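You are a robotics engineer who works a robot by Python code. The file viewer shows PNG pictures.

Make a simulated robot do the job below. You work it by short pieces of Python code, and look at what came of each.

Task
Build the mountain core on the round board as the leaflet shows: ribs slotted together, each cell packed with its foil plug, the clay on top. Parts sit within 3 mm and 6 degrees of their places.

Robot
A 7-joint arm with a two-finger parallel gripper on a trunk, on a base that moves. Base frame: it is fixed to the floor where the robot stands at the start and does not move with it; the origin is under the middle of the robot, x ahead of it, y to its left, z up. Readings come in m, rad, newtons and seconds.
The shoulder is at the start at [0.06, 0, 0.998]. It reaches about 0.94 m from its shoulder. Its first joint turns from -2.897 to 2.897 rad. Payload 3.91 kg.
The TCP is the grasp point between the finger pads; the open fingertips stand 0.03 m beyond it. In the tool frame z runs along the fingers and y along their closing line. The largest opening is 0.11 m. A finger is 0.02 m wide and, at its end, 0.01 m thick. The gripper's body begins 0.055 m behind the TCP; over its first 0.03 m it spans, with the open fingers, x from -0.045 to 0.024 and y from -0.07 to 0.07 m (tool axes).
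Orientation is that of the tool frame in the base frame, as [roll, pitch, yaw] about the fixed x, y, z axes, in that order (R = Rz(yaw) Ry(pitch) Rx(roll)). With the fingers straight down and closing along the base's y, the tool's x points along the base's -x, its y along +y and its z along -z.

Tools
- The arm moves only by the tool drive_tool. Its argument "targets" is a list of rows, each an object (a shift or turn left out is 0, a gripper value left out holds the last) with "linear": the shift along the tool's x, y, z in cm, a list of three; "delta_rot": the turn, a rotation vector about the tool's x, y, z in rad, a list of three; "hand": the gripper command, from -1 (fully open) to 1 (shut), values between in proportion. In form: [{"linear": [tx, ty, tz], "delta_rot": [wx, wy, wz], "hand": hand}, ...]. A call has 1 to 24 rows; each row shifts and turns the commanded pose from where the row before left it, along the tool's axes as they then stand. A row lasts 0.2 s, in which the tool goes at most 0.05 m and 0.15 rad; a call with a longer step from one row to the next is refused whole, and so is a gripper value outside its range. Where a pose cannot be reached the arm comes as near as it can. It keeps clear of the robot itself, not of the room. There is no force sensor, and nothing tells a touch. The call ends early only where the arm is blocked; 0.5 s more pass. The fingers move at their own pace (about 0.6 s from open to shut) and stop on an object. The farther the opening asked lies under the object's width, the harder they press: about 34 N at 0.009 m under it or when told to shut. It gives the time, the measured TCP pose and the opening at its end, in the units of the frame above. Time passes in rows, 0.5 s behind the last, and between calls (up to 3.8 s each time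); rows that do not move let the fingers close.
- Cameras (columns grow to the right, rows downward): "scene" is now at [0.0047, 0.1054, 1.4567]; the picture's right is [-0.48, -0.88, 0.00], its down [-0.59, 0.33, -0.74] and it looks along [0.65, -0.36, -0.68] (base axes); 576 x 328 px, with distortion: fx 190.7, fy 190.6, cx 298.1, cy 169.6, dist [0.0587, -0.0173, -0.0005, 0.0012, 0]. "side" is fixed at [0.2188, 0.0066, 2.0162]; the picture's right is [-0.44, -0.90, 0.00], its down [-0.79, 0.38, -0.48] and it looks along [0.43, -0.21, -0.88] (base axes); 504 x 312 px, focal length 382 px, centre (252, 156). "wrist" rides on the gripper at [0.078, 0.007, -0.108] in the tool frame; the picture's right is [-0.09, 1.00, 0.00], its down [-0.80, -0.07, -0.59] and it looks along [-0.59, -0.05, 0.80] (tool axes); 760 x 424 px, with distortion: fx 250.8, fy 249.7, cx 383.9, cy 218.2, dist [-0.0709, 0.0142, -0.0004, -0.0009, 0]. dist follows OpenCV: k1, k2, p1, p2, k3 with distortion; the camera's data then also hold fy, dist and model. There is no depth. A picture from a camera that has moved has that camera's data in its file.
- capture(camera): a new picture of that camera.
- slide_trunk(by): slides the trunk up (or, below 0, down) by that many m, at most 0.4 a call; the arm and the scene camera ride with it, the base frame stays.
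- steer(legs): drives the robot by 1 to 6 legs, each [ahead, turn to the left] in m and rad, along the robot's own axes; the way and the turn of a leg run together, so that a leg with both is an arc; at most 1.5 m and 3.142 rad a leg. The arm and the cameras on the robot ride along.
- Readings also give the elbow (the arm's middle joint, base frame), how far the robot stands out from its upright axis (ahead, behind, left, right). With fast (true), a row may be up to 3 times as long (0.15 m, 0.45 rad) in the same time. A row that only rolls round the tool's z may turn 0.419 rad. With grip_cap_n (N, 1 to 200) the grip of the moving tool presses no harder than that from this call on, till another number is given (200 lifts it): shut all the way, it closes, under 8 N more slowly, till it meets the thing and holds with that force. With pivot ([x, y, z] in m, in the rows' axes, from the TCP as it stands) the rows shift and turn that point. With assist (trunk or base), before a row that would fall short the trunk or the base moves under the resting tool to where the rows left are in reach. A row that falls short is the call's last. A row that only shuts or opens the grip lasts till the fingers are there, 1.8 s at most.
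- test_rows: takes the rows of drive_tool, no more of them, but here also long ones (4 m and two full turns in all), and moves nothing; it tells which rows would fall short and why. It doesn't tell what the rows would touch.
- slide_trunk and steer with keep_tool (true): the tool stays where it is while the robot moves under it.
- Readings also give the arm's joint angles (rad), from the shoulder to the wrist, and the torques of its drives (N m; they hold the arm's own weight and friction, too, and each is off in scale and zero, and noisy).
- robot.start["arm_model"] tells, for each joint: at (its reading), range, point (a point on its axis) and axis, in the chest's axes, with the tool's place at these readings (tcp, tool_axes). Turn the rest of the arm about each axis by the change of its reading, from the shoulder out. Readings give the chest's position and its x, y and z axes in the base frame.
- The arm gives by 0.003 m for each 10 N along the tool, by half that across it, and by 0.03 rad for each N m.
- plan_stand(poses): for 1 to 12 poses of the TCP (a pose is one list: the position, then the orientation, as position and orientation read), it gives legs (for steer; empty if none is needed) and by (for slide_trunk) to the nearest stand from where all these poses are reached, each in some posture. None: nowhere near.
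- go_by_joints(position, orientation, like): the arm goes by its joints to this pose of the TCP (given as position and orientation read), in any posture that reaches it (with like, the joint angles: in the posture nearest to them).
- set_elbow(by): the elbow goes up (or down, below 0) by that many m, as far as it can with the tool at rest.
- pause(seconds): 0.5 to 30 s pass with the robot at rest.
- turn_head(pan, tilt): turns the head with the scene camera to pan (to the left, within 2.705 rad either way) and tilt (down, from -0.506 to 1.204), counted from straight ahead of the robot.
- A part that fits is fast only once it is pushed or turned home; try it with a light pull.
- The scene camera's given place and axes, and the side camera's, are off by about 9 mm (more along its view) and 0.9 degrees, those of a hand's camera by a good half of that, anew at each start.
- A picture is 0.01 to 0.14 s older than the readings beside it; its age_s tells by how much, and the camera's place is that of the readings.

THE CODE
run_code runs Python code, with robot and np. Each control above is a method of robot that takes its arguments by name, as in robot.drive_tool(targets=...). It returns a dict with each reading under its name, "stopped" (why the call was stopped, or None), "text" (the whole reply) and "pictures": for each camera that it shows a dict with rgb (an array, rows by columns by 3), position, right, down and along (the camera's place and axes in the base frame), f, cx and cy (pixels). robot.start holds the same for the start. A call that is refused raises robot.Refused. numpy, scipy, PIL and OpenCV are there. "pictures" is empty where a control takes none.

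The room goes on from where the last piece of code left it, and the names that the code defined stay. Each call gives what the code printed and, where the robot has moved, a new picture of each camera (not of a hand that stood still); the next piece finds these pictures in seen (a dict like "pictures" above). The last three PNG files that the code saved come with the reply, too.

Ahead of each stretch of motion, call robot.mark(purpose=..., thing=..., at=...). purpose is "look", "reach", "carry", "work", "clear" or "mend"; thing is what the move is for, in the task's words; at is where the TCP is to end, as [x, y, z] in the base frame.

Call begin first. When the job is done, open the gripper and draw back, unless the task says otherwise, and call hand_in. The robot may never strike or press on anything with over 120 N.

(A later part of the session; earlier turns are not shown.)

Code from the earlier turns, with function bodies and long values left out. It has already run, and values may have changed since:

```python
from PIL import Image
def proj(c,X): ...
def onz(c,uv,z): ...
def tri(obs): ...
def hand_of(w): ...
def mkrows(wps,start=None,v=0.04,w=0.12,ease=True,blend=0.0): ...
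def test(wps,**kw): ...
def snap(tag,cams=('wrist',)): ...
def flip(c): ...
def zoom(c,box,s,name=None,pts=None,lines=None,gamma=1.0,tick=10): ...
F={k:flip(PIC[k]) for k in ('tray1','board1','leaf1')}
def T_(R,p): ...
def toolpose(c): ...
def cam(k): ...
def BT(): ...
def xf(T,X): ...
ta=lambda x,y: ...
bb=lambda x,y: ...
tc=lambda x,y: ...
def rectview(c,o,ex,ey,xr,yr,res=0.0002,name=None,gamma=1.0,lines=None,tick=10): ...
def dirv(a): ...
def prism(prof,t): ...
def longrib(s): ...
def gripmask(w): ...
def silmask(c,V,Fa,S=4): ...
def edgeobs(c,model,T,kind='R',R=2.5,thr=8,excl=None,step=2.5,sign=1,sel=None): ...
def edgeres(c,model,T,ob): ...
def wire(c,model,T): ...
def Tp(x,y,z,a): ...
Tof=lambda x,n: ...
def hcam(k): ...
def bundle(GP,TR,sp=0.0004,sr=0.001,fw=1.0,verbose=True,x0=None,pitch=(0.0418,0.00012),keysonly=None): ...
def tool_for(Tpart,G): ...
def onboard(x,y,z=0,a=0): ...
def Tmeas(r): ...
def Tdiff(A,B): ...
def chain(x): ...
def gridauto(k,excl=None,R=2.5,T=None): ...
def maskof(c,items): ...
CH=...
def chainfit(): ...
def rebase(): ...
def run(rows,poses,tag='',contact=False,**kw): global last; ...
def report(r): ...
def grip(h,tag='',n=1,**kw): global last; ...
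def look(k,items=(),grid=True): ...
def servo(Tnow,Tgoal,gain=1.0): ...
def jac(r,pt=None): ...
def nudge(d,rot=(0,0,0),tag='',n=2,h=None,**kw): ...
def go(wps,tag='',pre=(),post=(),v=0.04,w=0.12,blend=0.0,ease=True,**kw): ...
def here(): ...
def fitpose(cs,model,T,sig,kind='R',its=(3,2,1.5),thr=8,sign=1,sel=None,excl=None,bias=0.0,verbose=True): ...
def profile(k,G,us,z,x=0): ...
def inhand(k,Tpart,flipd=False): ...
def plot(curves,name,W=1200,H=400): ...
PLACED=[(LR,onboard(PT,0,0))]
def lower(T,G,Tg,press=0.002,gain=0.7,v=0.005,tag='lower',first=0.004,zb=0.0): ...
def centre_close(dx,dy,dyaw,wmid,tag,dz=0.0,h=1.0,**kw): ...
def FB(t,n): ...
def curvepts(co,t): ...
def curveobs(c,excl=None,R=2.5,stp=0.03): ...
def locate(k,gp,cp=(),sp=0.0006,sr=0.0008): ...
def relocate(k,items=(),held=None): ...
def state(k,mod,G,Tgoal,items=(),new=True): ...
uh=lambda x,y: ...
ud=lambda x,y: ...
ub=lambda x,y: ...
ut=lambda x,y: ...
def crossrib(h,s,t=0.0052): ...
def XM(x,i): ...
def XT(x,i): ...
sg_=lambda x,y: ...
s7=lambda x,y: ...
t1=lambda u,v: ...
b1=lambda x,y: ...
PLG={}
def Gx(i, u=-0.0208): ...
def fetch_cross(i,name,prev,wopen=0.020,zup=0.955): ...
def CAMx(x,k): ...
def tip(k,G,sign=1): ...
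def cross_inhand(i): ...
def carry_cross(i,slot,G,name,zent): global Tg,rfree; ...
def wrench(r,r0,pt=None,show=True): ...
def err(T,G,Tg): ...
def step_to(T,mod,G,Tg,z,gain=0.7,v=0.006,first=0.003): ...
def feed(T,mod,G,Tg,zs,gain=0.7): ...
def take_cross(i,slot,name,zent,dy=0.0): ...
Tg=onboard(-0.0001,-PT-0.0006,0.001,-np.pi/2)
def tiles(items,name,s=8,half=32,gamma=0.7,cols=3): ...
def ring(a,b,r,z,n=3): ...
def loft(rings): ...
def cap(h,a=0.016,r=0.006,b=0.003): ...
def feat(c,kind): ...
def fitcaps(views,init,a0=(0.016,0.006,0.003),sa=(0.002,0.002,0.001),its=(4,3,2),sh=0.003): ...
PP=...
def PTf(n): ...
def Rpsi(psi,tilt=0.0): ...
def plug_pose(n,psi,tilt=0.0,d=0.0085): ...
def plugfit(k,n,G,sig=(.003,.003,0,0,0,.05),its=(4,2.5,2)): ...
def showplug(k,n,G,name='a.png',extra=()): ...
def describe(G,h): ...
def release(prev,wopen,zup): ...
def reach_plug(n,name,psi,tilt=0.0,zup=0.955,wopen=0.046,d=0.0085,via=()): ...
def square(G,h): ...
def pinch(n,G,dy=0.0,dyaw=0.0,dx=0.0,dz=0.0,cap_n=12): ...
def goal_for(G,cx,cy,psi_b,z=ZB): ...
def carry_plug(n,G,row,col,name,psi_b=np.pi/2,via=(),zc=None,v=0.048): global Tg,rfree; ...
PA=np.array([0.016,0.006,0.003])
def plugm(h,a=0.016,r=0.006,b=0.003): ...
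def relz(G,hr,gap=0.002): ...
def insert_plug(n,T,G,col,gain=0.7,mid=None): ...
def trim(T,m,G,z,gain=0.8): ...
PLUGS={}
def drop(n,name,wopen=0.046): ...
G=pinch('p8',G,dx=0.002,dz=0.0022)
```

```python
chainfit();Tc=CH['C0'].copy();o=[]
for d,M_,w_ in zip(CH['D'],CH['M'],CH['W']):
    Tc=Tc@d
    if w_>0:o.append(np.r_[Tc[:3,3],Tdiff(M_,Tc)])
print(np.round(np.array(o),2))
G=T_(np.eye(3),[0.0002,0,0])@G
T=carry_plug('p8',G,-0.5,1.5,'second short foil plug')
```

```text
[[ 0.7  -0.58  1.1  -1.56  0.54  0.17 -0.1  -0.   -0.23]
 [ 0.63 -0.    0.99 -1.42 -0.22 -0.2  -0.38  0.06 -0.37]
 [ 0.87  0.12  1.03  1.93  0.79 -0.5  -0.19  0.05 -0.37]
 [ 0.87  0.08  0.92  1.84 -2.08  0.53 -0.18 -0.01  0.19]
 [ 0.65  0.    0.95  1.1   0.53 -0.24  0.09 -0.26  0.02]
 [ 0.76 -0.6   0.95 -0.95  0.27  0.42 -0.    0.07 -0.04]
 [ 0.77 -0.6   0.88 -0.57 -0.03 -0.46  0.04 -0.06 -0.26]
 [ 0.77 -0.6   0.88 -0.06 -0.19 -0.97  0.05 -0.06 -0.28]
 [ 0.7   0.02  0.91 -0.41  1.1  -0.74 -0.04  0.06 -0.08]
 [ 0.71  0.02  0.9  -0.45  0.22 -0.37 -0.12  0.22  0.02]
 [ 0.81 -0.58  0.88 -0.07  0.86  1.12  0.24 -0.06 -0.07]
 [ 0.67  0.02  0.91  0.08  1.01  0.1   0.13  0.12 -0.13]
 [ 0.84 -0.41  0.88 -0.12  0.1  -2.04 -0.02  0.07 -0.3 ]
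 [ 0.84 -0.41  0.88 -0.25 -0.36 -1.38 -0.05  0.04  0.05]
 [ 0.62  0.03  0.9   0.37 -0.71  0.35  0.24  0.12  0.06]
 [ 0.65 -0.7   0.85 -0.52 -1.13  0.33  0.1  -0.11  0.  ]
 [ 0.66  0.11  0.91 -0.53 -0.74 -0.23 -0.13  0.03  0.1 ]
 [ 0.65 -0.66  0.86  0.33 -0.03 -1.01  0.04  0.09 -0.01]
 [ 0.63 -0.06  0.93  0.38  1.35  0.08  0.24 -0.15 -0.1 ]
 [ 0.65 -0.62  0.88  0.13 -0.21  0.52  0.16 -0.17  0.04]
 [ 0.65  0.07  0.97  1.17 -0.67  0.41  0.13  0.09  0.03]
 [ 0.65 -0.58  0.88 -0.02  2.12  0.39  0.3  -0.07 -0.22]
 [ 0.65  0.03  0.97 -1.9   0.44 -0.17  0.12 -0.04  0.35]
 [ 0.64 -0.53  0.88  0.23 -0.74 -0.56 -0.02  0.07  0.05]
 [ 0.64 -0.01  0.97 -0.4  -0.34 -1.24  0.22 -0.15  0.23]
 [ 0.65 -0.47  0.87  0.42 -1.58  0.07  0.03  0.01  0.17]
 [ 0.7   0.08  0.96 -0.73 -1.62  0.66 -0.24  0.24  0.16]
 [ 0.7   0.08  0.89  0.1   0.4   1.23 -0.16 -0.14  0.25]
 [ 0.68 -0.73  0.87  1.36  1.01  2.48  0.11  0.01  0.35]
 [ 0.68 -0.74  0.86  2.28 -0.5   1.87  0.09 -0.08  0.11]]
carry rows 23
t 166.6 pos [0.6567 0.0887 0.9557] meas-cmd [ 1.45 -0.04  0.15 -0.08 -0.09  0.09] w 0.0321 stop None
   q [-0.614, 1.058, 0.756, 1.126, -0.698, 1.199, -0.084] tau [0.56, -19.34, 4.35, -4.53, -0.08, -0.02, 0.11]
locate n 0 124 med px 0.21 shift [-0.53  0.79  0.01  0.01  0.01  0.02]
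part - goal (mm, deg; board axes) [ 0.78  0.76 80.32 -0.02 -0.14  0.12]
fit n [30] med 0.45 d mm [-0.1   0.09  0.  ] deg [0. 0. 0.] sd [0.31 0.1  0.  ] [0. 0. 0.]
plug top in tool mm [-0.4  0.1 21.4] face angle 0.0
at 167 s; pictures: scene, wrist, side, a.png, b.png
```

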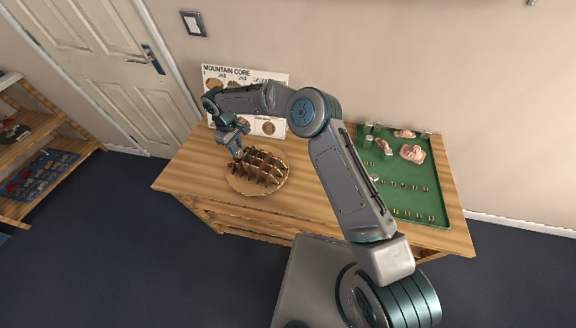

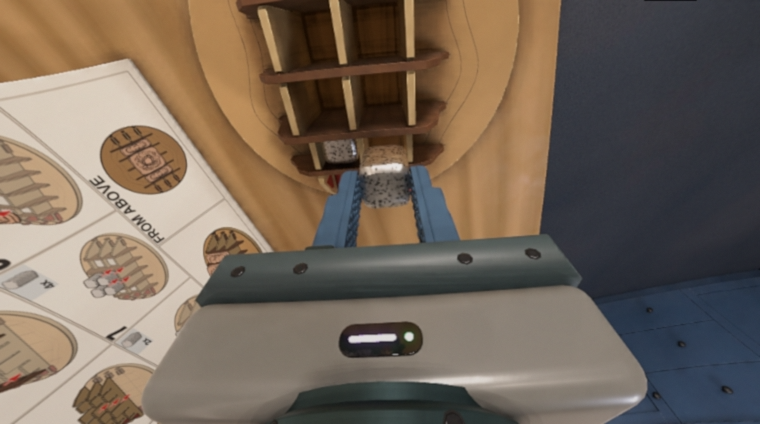

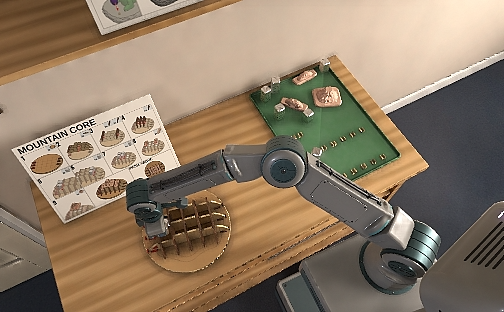

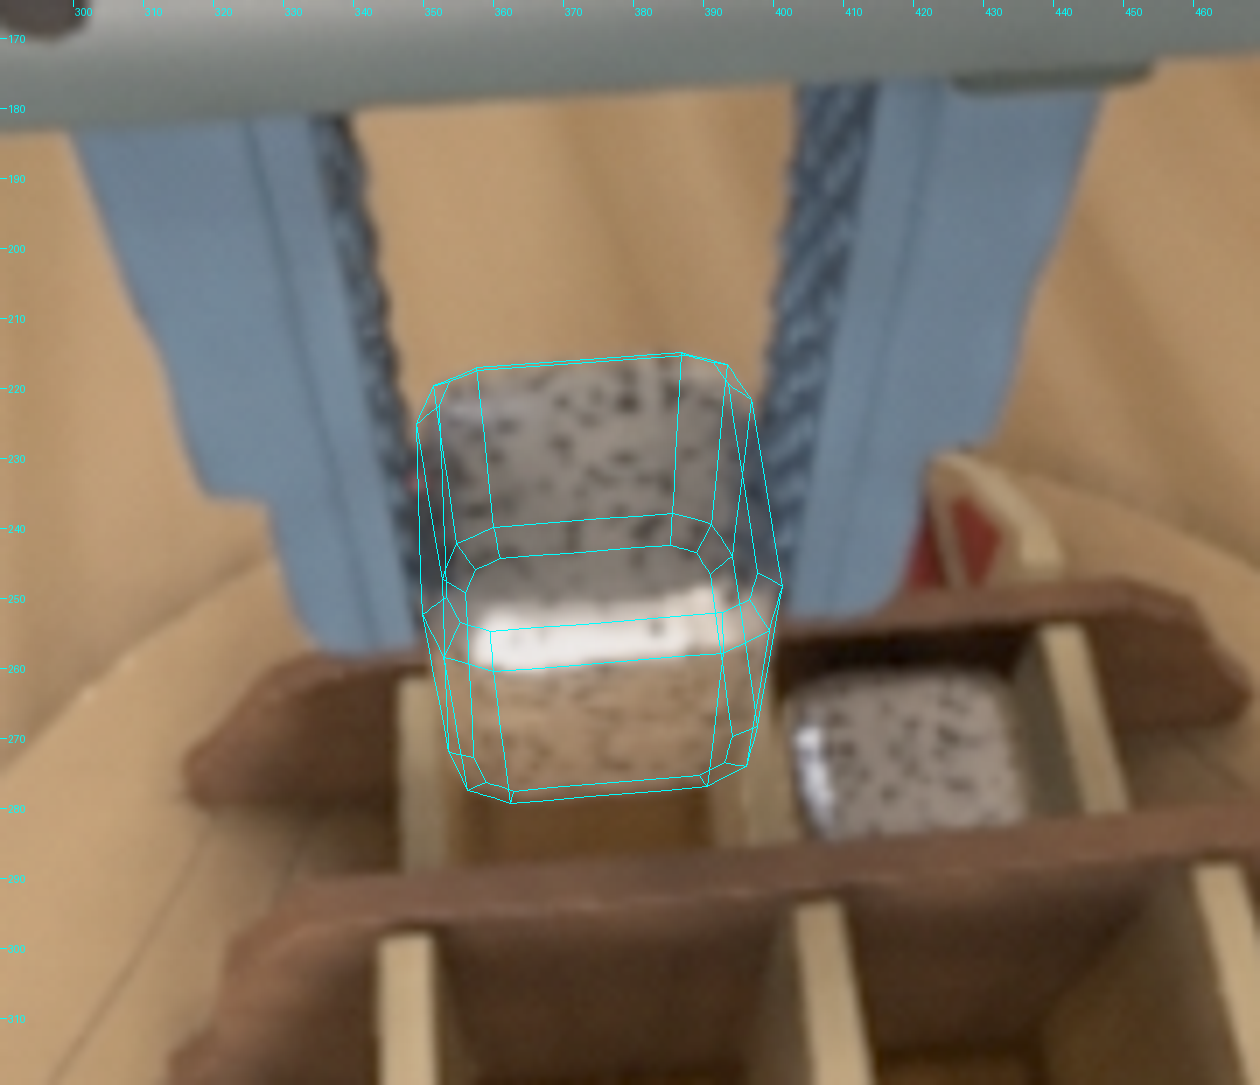

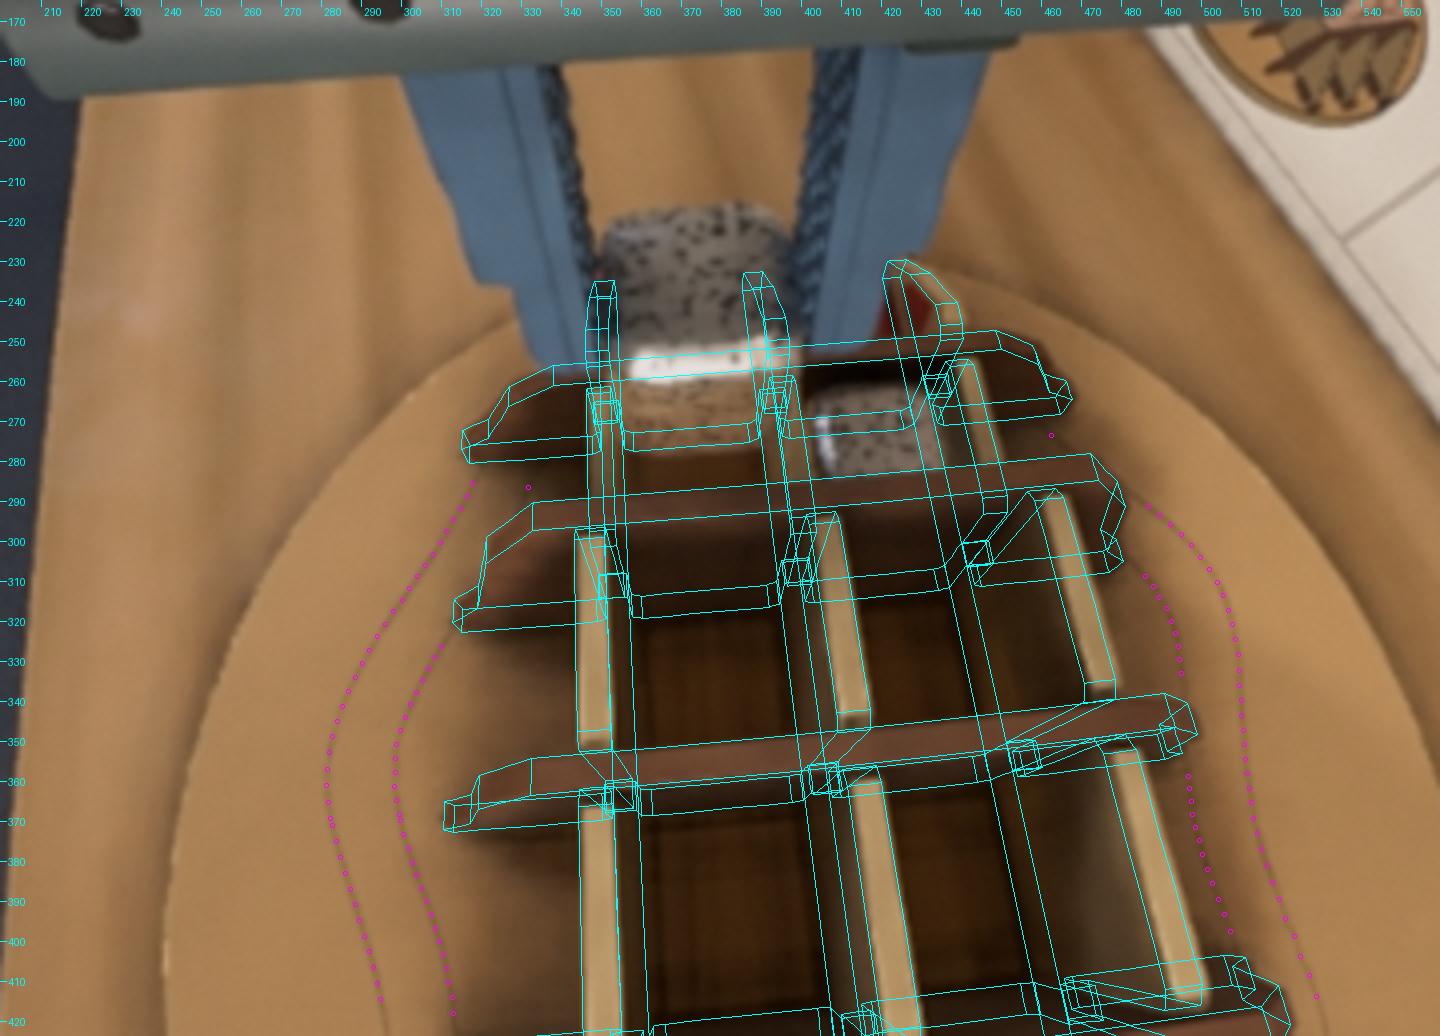

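```python
import inspect
T=insert_plug('p8',T,G,1.5,gain=0.2)
```

```text
release height 0.017715919928323408
down rows 7
t 168.5 pos [0.6562 0.0892 0.8929] meas-cmd [ 0.23  1.18 -0.18  0.01 -0.25  0.09] w 0.0321 stop None
   q [-0.618, 1.141, 0.737, 1.147, -0.754, 1.108, -0.052] tau [0.52, -19.51, 4.11, -4.56, 0.08, -0.02, -0.02]
locate n 0 87 med px 0.2 shift [-0.09  0.02  0.16 -0.02  0.01  0.04]
part - goal (mm, deg; board axes) [ 0.34  1.06 17.79  0.08 -0.21  0.12]
force on tool (board axes) [ 0.    0.23 -0.26 -0.06 -0.19 -0.11]
fit n [26] med 0.17 d mm [-0.26  0.1   0.  ] deg [0. 0. 0.] sd [0.31 0.1  0.  ] [0. 0. 0.]
plug top in tool mm [-0.5  0.3 21.4] face angle 0.0
at 168 s; pictures: scene, wrist, side, a.png
```

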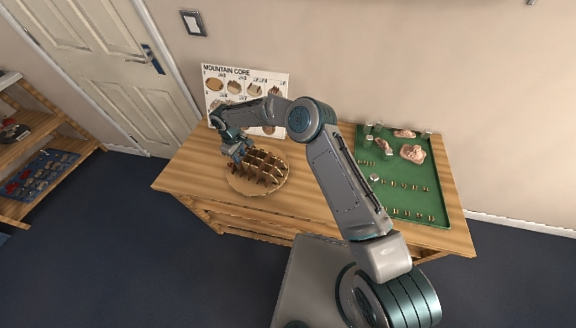

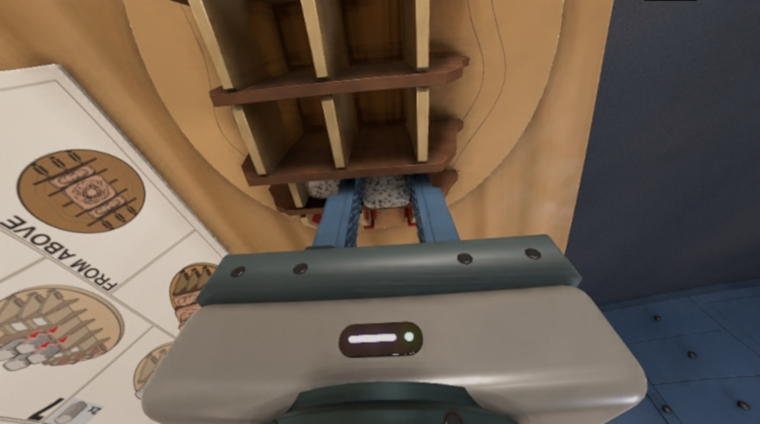

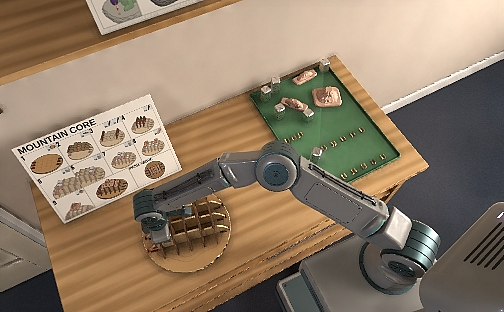

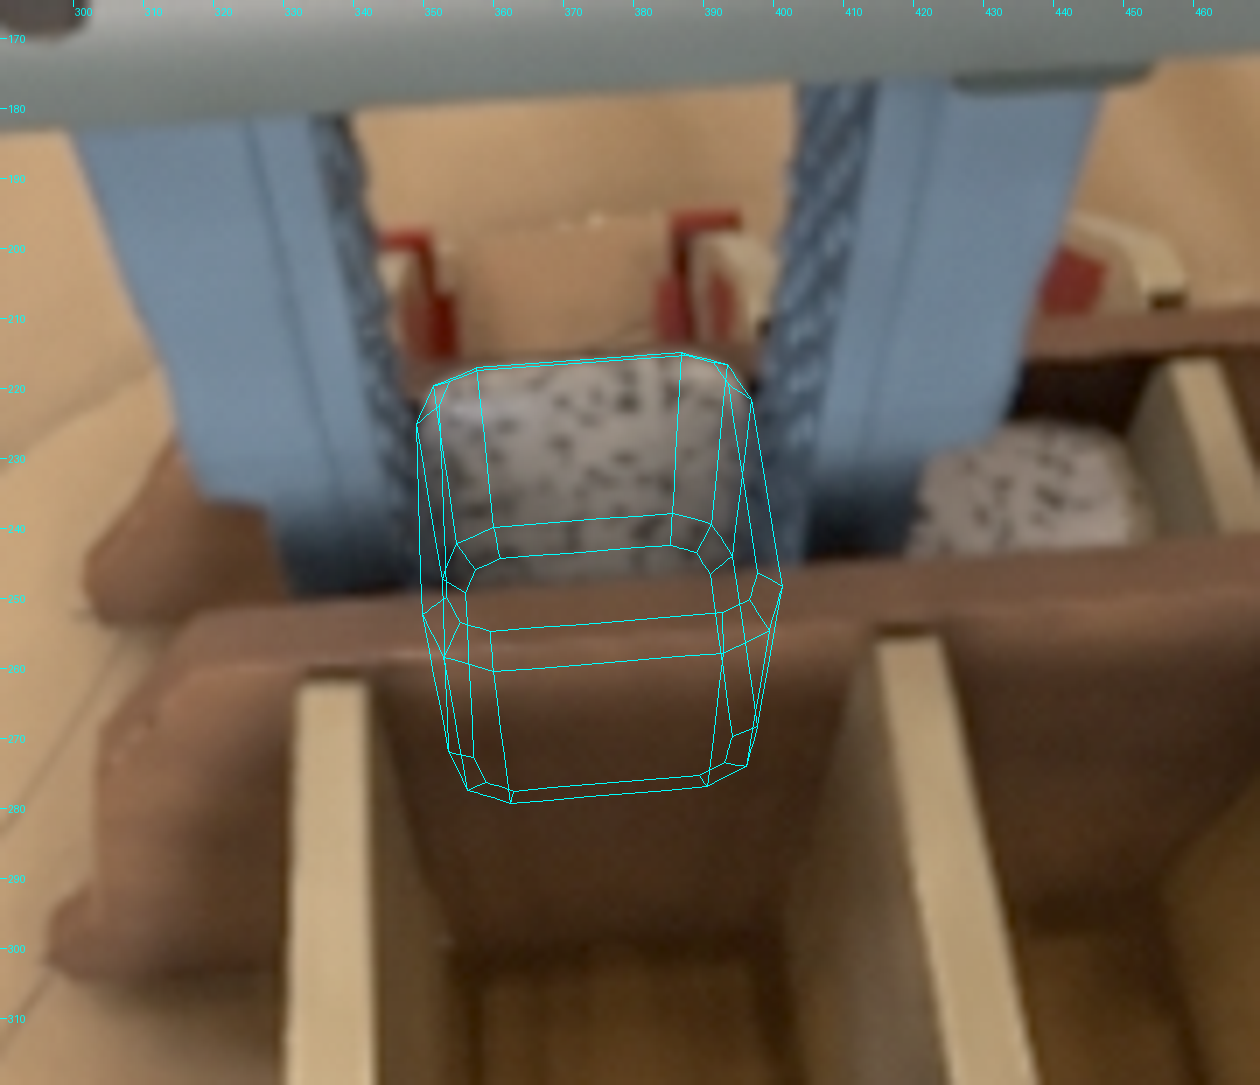

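```python
drop('p8','second short foil plug')
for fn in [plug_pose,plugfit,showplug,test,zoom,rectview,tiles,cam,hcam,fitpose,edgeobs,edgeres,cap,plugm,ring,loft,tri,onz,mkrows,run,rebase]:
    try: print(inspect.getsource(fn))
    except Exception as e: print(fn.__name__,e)
print(list(F))
```

```text
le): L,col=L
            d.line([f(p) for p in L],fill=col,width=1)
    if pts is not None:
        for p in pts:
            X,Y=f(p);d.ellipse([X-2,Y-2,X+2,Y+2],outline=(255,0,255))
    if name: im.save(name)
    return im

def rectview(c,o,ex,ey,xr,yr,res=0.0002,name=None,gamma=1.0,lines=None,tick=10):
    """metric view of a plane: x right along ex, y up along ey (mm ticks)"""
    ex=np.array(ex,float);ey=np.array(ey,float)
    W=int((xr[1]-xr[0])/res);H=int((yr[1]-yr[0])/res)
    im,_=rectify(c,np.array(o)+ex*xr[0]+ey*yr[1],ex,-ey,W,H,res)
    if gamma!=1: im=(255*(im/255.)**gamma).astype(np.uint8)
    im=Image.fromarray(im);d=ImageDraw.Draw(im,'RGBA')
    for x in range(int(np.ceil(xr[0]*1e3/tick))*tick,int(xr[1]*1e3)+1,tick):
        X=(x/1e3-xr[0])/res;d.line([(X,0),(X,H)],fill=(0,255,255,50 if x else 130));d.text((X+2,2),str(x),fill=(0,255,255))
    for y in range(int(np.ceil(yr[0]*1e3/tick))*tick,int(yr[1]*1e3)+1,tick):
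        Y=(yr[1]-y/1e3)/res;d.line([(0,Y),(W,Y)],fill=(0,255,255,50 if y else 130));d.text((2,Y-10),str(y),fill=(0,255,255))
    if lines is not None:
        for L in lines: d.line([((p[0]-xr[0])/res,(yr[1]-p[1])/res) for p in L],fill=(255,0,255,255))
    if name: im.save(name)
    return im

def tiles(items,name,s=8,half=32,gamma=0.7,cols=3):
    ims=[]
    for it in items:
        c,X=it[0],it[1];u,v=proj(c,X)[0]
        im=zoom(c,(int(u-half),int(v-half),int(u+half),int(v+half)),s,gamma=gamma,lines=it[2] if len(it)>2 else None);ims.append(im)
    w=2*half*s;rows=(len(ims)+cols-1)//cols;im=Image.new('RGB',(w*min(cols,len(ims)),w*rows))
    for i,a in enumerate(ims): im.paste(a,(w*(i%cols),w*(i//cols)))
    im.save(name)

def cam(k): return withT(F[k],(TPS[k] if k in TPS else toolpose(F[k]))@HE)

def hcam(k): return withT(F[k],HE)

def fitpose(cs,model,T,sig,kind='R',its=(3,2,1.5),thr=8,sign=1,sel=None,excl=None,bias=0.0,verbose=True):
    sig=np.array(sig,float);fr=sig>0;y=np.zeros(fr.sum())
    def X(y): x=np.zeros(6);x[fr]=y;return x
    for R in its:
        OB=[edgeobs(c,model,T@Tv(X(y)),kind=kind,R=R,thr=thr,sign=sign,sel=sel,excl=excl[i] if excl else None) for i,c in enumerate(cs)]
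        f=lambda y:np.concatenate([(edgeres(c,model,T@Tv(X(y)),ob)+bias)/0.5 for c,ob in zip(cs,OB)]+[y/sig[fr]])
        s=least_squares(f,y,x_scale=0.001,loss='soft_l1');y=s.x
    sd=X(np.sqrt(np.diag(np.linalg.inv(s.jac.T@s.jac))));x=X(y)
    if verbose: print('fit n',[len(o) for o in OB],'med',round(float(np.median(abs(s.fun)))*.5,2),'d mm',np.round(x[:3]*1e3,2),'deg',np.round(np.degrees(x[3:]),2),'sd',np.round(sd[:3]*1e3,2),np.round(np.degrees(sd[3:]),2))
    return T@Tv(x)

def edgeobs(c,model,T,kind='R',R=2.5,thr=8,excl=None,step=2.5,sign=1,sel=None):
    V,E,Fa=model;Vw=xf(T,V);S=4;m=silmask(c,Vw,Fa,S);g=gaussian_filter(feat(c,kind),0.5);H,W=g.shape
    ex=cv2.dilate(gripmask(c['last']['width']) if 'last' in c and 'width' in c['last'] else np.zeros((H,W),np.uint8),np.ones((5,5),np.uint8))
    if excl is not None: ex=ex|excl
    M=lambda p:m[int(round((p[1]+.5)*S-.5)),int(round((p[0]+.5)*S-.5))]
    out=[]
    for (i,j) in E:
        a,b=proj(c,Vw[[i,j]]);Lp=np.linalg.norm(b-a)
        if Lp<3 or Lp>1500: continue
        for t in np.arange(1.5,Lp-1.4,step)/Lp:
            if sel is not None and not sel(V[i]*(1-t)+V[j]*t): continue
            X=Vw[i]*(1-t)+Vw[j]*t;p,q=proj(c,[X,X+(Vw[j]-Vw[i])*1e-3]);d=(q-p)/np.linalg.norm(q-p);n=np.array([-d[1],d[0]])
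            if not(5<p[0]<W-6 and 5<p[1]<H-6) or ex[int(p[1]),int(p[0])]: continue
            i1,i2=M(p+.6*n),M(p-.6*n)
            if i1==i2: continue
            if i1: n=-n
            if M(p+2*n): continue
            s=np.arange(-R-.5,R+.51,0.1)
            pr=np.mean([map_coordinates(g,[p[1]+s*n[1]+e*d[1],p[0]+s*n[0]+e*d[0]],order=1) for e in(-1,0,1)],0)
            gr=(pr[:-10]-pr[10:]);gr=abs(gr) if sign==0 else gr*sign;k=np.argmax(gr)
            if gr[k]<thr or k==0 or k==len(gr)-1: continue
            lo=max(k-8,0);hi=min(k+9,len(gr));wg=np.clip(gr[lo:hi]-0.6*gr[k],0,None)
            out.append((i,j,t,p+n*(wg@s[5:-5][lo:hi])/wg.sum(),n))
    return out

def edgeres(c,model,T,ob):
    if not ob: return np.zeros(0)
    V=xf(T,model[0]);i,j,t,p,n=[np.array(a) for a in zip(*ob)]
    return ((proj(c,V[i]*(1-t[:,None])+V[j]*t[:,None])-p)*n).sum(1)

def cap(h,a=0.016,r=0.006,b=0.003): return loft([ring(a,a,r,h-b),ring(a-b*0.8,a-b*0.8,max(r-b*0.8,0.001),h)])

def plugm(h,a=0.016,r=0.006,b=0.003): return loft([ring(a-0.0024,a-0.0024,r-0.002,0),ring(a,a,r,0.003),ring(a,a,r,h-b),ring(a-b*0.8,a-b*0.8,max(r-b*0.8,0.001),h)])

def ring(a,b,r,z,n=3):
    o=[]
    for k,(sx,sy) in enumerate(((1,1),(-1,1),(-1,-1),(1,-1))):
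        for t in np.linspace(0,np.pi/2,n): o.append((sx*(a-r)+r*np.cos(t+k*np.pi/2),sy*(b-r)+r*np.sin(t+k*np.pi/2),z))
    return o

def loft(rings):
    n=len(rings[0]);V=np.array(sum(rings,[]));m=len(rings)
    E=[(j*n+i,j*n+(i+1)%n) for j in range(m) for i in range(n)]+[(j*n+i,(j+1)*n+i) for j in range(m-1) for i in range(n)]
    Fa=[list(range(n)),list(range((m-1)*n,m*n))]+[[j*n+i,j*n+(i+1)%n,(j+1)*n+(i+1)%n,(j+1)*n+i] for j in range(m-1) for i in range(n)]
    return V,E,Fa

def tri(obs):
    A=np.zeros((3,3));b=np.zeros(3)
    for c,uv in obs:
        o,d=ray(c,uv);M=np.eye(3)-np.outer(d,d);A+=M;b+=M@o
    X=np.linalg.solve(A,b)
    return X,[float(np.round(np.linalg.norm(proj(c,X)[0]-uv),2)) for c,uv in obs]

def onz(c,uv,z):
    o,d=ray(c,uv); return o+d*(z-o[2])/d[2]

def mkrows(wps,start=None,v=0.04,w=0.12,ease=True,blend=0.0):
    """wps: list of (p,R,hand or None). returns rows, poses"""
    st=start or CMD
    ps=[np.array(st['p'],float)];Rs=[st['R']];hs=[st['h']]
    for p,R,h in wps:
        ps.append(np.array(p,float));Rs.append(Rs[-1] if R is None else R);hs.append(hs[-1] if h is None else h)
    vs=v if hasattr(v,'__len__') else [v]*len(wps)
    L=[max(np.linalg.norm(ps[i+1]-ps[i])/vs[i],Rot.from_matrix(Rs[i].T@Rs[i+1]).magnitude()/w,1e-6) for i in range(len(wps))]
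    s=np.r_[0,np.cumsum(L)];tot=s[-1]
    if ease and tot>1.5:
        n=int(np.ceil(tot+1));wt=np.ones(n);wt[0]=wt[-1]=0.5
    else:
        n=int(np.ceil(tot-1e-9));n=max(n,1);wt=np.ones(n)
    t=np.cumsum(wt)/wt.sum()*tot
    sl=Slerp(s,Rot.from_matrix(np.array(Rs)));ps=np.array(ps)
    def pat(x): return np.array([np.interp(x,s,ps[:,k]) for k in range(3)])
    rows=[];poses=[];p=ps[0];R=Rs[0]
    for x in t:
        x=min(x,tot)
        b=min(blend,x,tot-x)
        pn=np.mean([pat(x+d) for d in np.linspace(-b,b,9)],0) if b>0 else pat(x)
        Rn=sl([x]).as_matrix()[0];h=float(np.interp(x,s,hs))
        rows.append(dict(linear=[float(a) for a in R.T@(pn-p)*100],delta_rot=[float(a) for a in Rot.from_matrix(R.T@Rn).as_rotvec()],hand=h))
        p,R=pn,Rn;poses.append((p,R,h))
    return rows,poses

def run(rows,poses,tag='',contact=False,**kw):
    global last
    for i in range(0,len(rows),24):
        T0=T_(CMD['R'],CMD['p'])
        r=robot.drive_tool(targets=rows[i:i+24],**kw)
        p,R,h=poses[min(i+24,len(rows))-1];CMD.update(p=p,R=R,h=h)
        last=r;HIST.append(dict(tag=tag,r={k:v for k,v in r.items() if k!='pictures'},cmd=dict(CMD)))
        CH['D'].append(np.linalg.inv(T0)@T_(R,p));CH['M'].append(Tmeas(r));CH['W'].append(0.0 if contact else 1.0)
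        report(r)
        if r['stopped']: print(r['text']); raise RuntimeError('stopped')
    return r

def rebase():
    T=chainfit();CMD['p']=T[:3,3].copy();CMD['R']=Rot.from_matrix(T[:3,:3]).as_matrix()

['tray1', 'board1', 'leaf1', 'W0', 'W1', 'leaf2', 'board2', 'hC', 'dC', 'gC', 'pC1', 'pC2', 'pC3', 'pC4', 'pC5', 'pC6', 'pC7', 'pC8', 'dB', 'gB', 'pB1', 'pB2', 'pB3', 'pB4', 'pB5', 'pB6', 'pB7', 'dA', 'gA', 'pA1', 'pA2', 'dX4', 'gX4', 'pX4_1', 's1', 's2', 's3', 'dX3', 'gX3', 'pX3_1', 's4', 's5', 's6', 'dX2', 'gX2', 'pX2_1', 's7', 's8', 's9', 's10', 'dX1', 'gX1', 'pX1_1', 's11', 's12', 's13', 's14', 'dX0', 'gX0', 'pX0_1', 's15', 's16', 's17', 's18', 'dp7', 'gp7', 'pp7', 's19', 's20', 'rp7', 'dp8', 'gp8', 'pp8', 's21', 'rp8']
at 169 s; pictures: scene, wrist, side, a.png
```

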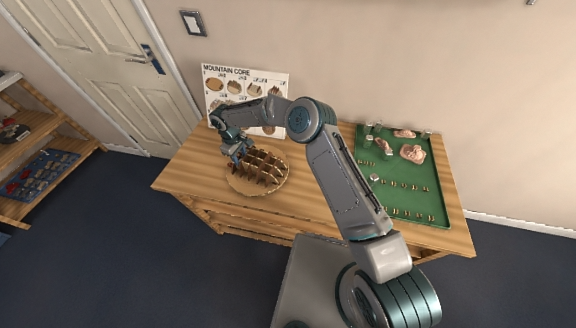

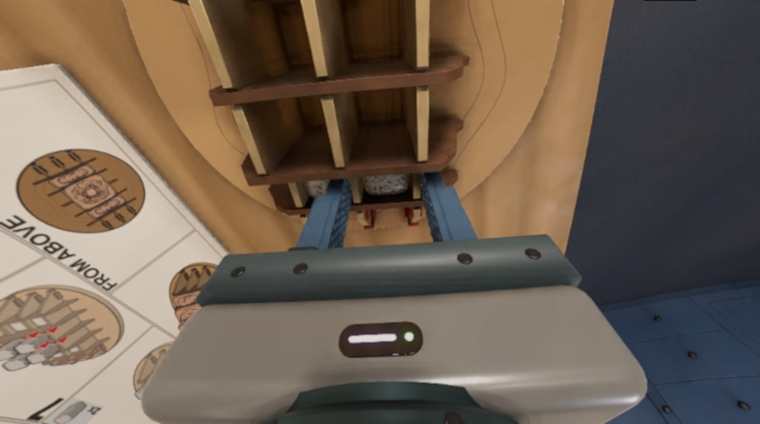

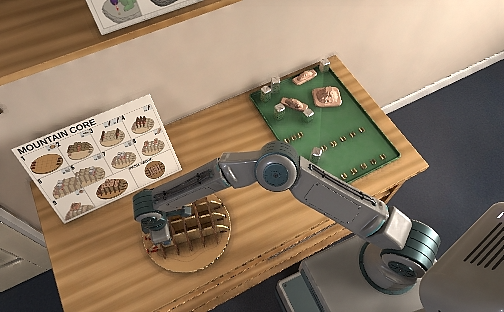

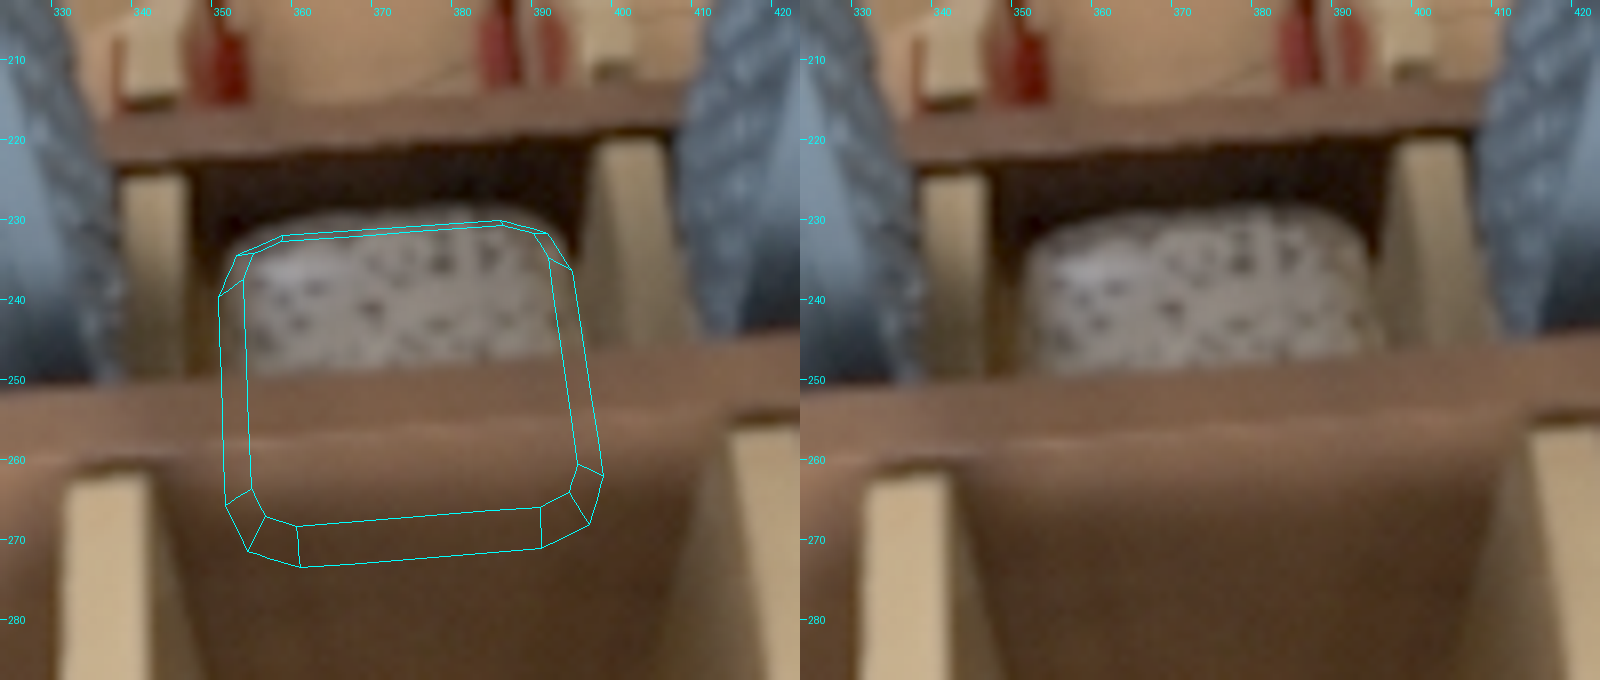

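```python
def vis(X):
    o=[]
    for k in F:
        try:
            c=cam(k);u,v=proj(c,X)[0];d=np.array(X)-c['position']
            if d@c['along']>0.03 and 10<u<750 and 10<v<414 and not gripmask(c['last']['width'])[int(v),int(u)]: o.append((k,round(float(np.linalg.norm(d)),3),int(u),int(v)))
        except Exception as e: pass
    return o
for n in['p5','p3']: print(n,vis(PLG[n]))
```

```text
p5 [('tray1', 0.439, 344, 218), ('board1', 0.672, 714, 158), ('hC', 0.275, 475, 215), ('dB', 0.195, 450, 198), ('gB', 0.195, 450, 198), ('dA', 0.196, 159, 298), ('gA', 0.199, 157, 294), ('pX4_1', 0.749, 702, 64), ('s1', 0.747, 712, 56), ('s2', 0.742, 726, 38), ('s3', 0.74, 735, 29), ('pX3_1', 0.626, 608, 78), ('s4', 0.622, 613, 70), ('s5', 0.612, 628, 48), ('s6', 0.61, 632, 42), ('pX2_1', 0.731, 651, 97), ('s7', 0.727, 658, 89), ('s8', 0.719, 674, 73), ('s9', 0.713, 685, 60), ('s10', 0.71, 691, 54), ('pX1_1', 0.7, 634, 98), ('s11', 0.694, 639, 90), ('s12', 0.684, 653, 72), ('s13', 0.679, 665, 59), ('s14', 0.678, 666, 53), ('pX0_1', 0.669, 616, 97), ('s15', 0.663, 616, 90), ('s16', 0.651, 635, 69), ('s17', 0.647, 642, 60), ('s18', 0.644, 647, 54)]
p3 [('board1', 0.911, 734, 102), ('pX4_1', 0.988, 677, 23), ('s1', 0.987, 684, 16), ('pX2_1', 0.968, 639, 51), ('s7', 0.966, 645, 44), ('s8', 0.959, 656, 30), ('s9', 0.955, 664, 19), ('s10', 0.953, 668, 14), ('pX1_1', 0.939, 627, 52), ('s11', 0.933, 630, 44), ('s12', 0.926, 640, 29), ('s13', 0.922, 649, 18), ('s14', 0.922, 648, 14), ('s16', 0.895, 626, 26), ('s17', 0.892, 631, 19), ('s18', 0.89, 635, 13), ('dp8', 0.426, 709, 111), ('gp8', 0.426, 707, 107)]
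at 169 s; pictures: none, as the robot has not moved
```

```python
its=[(cam(k),PLG['p5']) for k in['tray1','hC','dB','dA']]+[(cam('dp8'),PLG['p3']),(cam('tray1'),PLG['p3'])]
tiles(its,'a.png',s=6,half=42)
Image.fromarray(F['tray1']['rgb']).resize((1520,848),Image.BICUBIC).save('b.png')
Image.fromarray(F['dp8']['rgb']).resize((1520,848),Image.BICUBIC).save('c.png')
```

```text
at 169 s; pictures: a.png, b.png, c.png
```

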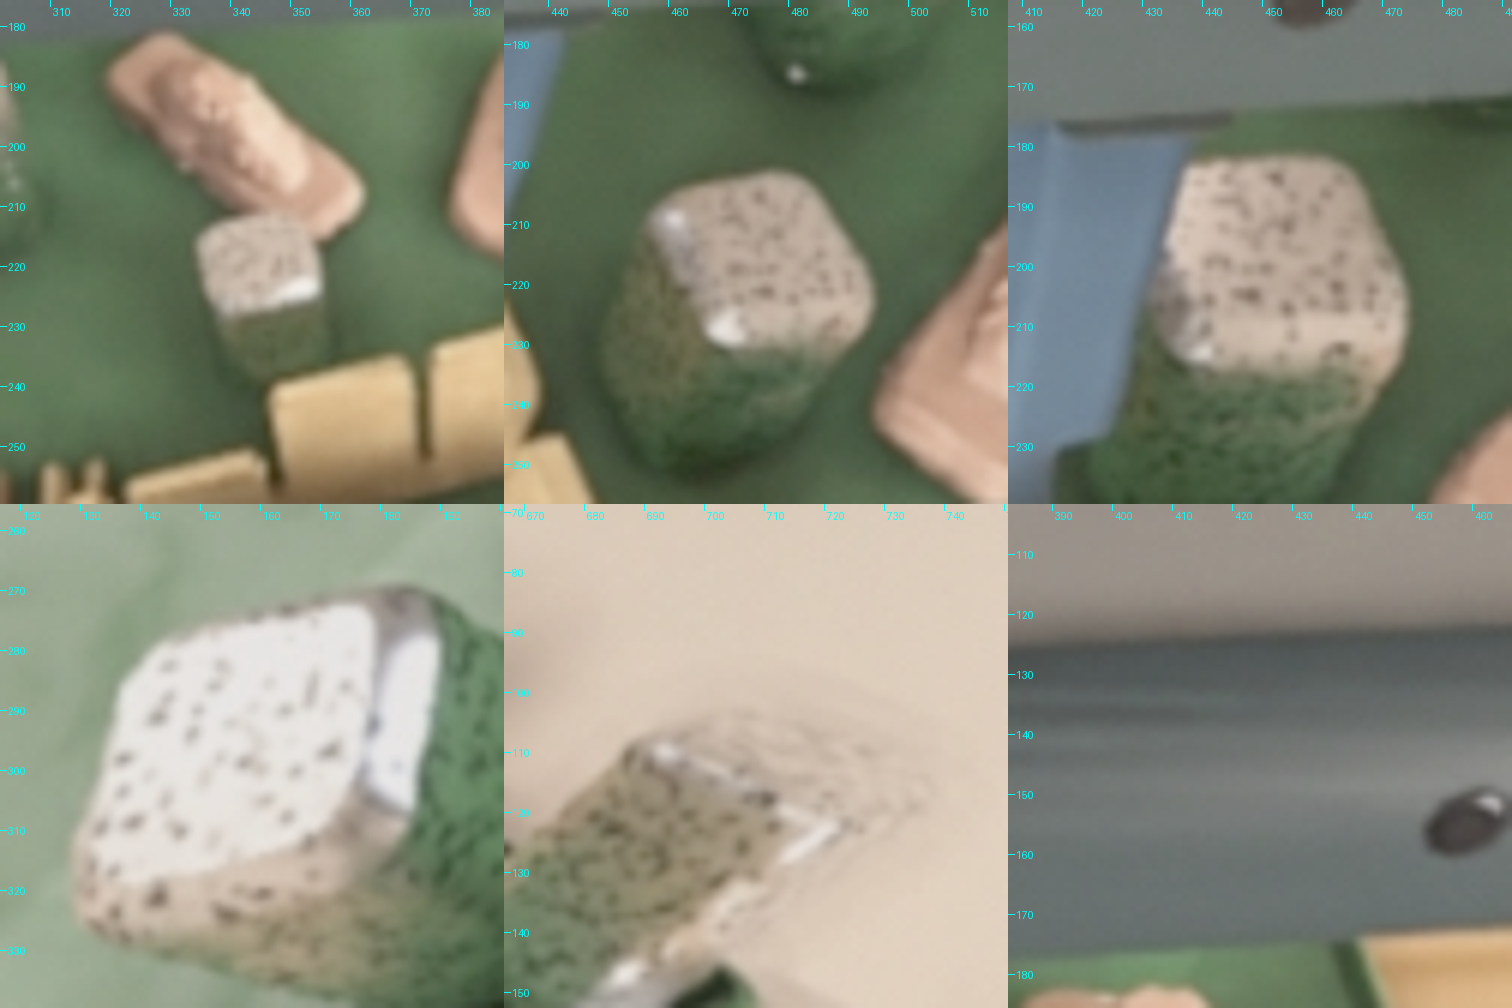

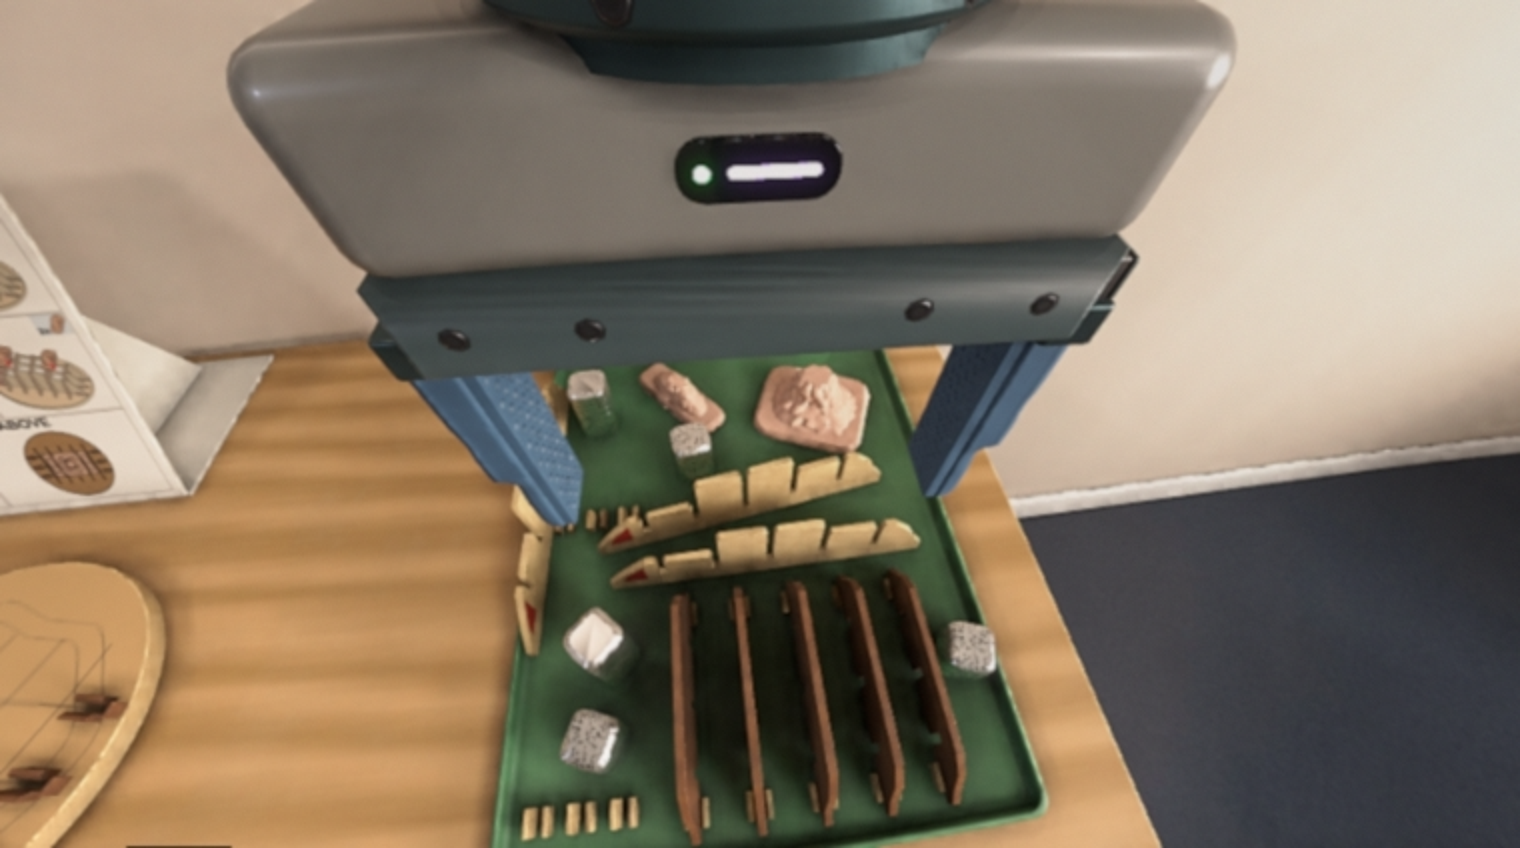

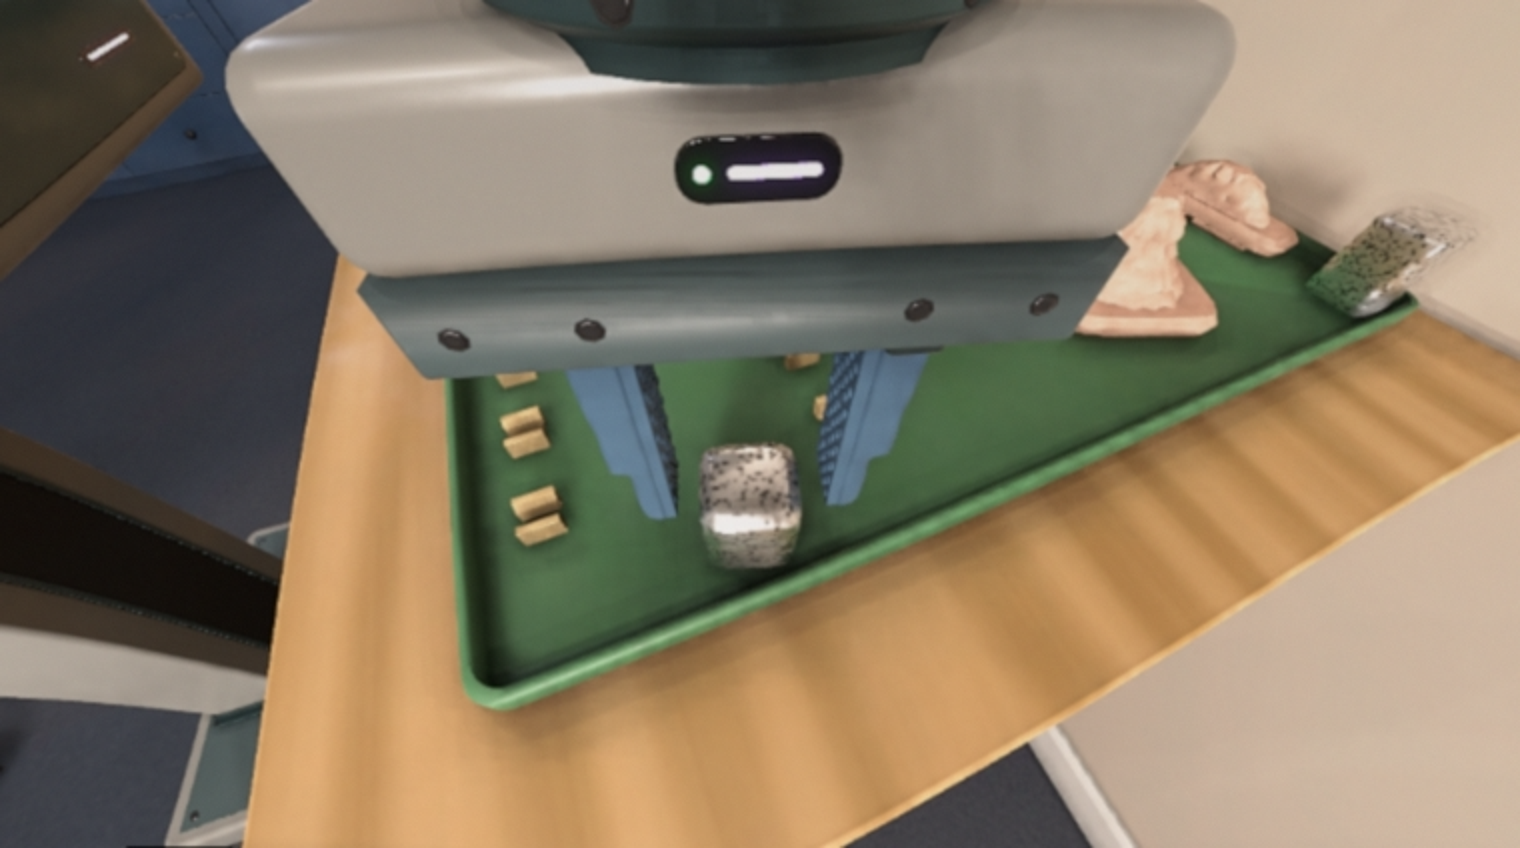

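```python
c=cam('hC');a=onz(c,(466,203),0.852);b=onz(c,(479,201),0.852);print(np.degrees(np.arctan2(*(b-a)[1::-1])))
c=cam('dB');a=onz(c,(440,182),0.852);b=onz(c,(460,181.3),0.852);y0=np.arctan2(*(b-a)[1::-1]);print(np.degrees(y0))
y0=(y0+np.pi/4)%(np.pi/2)-np.pi/4
o,sh=fitcaps({'p5':['tray1','hC','dB','dA']},{'p5':[0.8666,-0.5417,y0,0.049]},sa=(0.0002,0.0005,0.0005));PP.update(o)
tiles([(cam(k),PLG['p5'],wire(cam(k),plugm(PP['p5'][3],*PA),PTf('p5'))) for k in['tray1','hC','dB','dA']],'a.png',s=7,half=45,cols=2)
for k in['hC','dB','dA']:
    T_k=toolpose(F[k]);print(k,np.round(T_k[:3,3],3),np.degrees(np.arctan2(-T_k[1,0],-T_k[0,0])))
    Image.fromarray(F[k]['rgb']).resize((1520,848),Image.BICUBIC).save(k+'.png') if k!='dA' else None
```

```text
7.5829497148329565
9.372338734349096
a,r,b [0.016  0.0069 0.0032] med 0.34592202719733955
p5 [ 0.8665 -0.5412  0.2009  0.0491] deg 11.5 [26, 69, 33, 109]
hC [ 0.761 -0.601  0.947] 92.4897345377124
dB [ 0.814 -0.584  0.882] 101.39282211269283
dA [ 0.836 -0.412  0.879] -179.39734014187312
at 169 s; pictures: a.png, hC.png, dB.png
```

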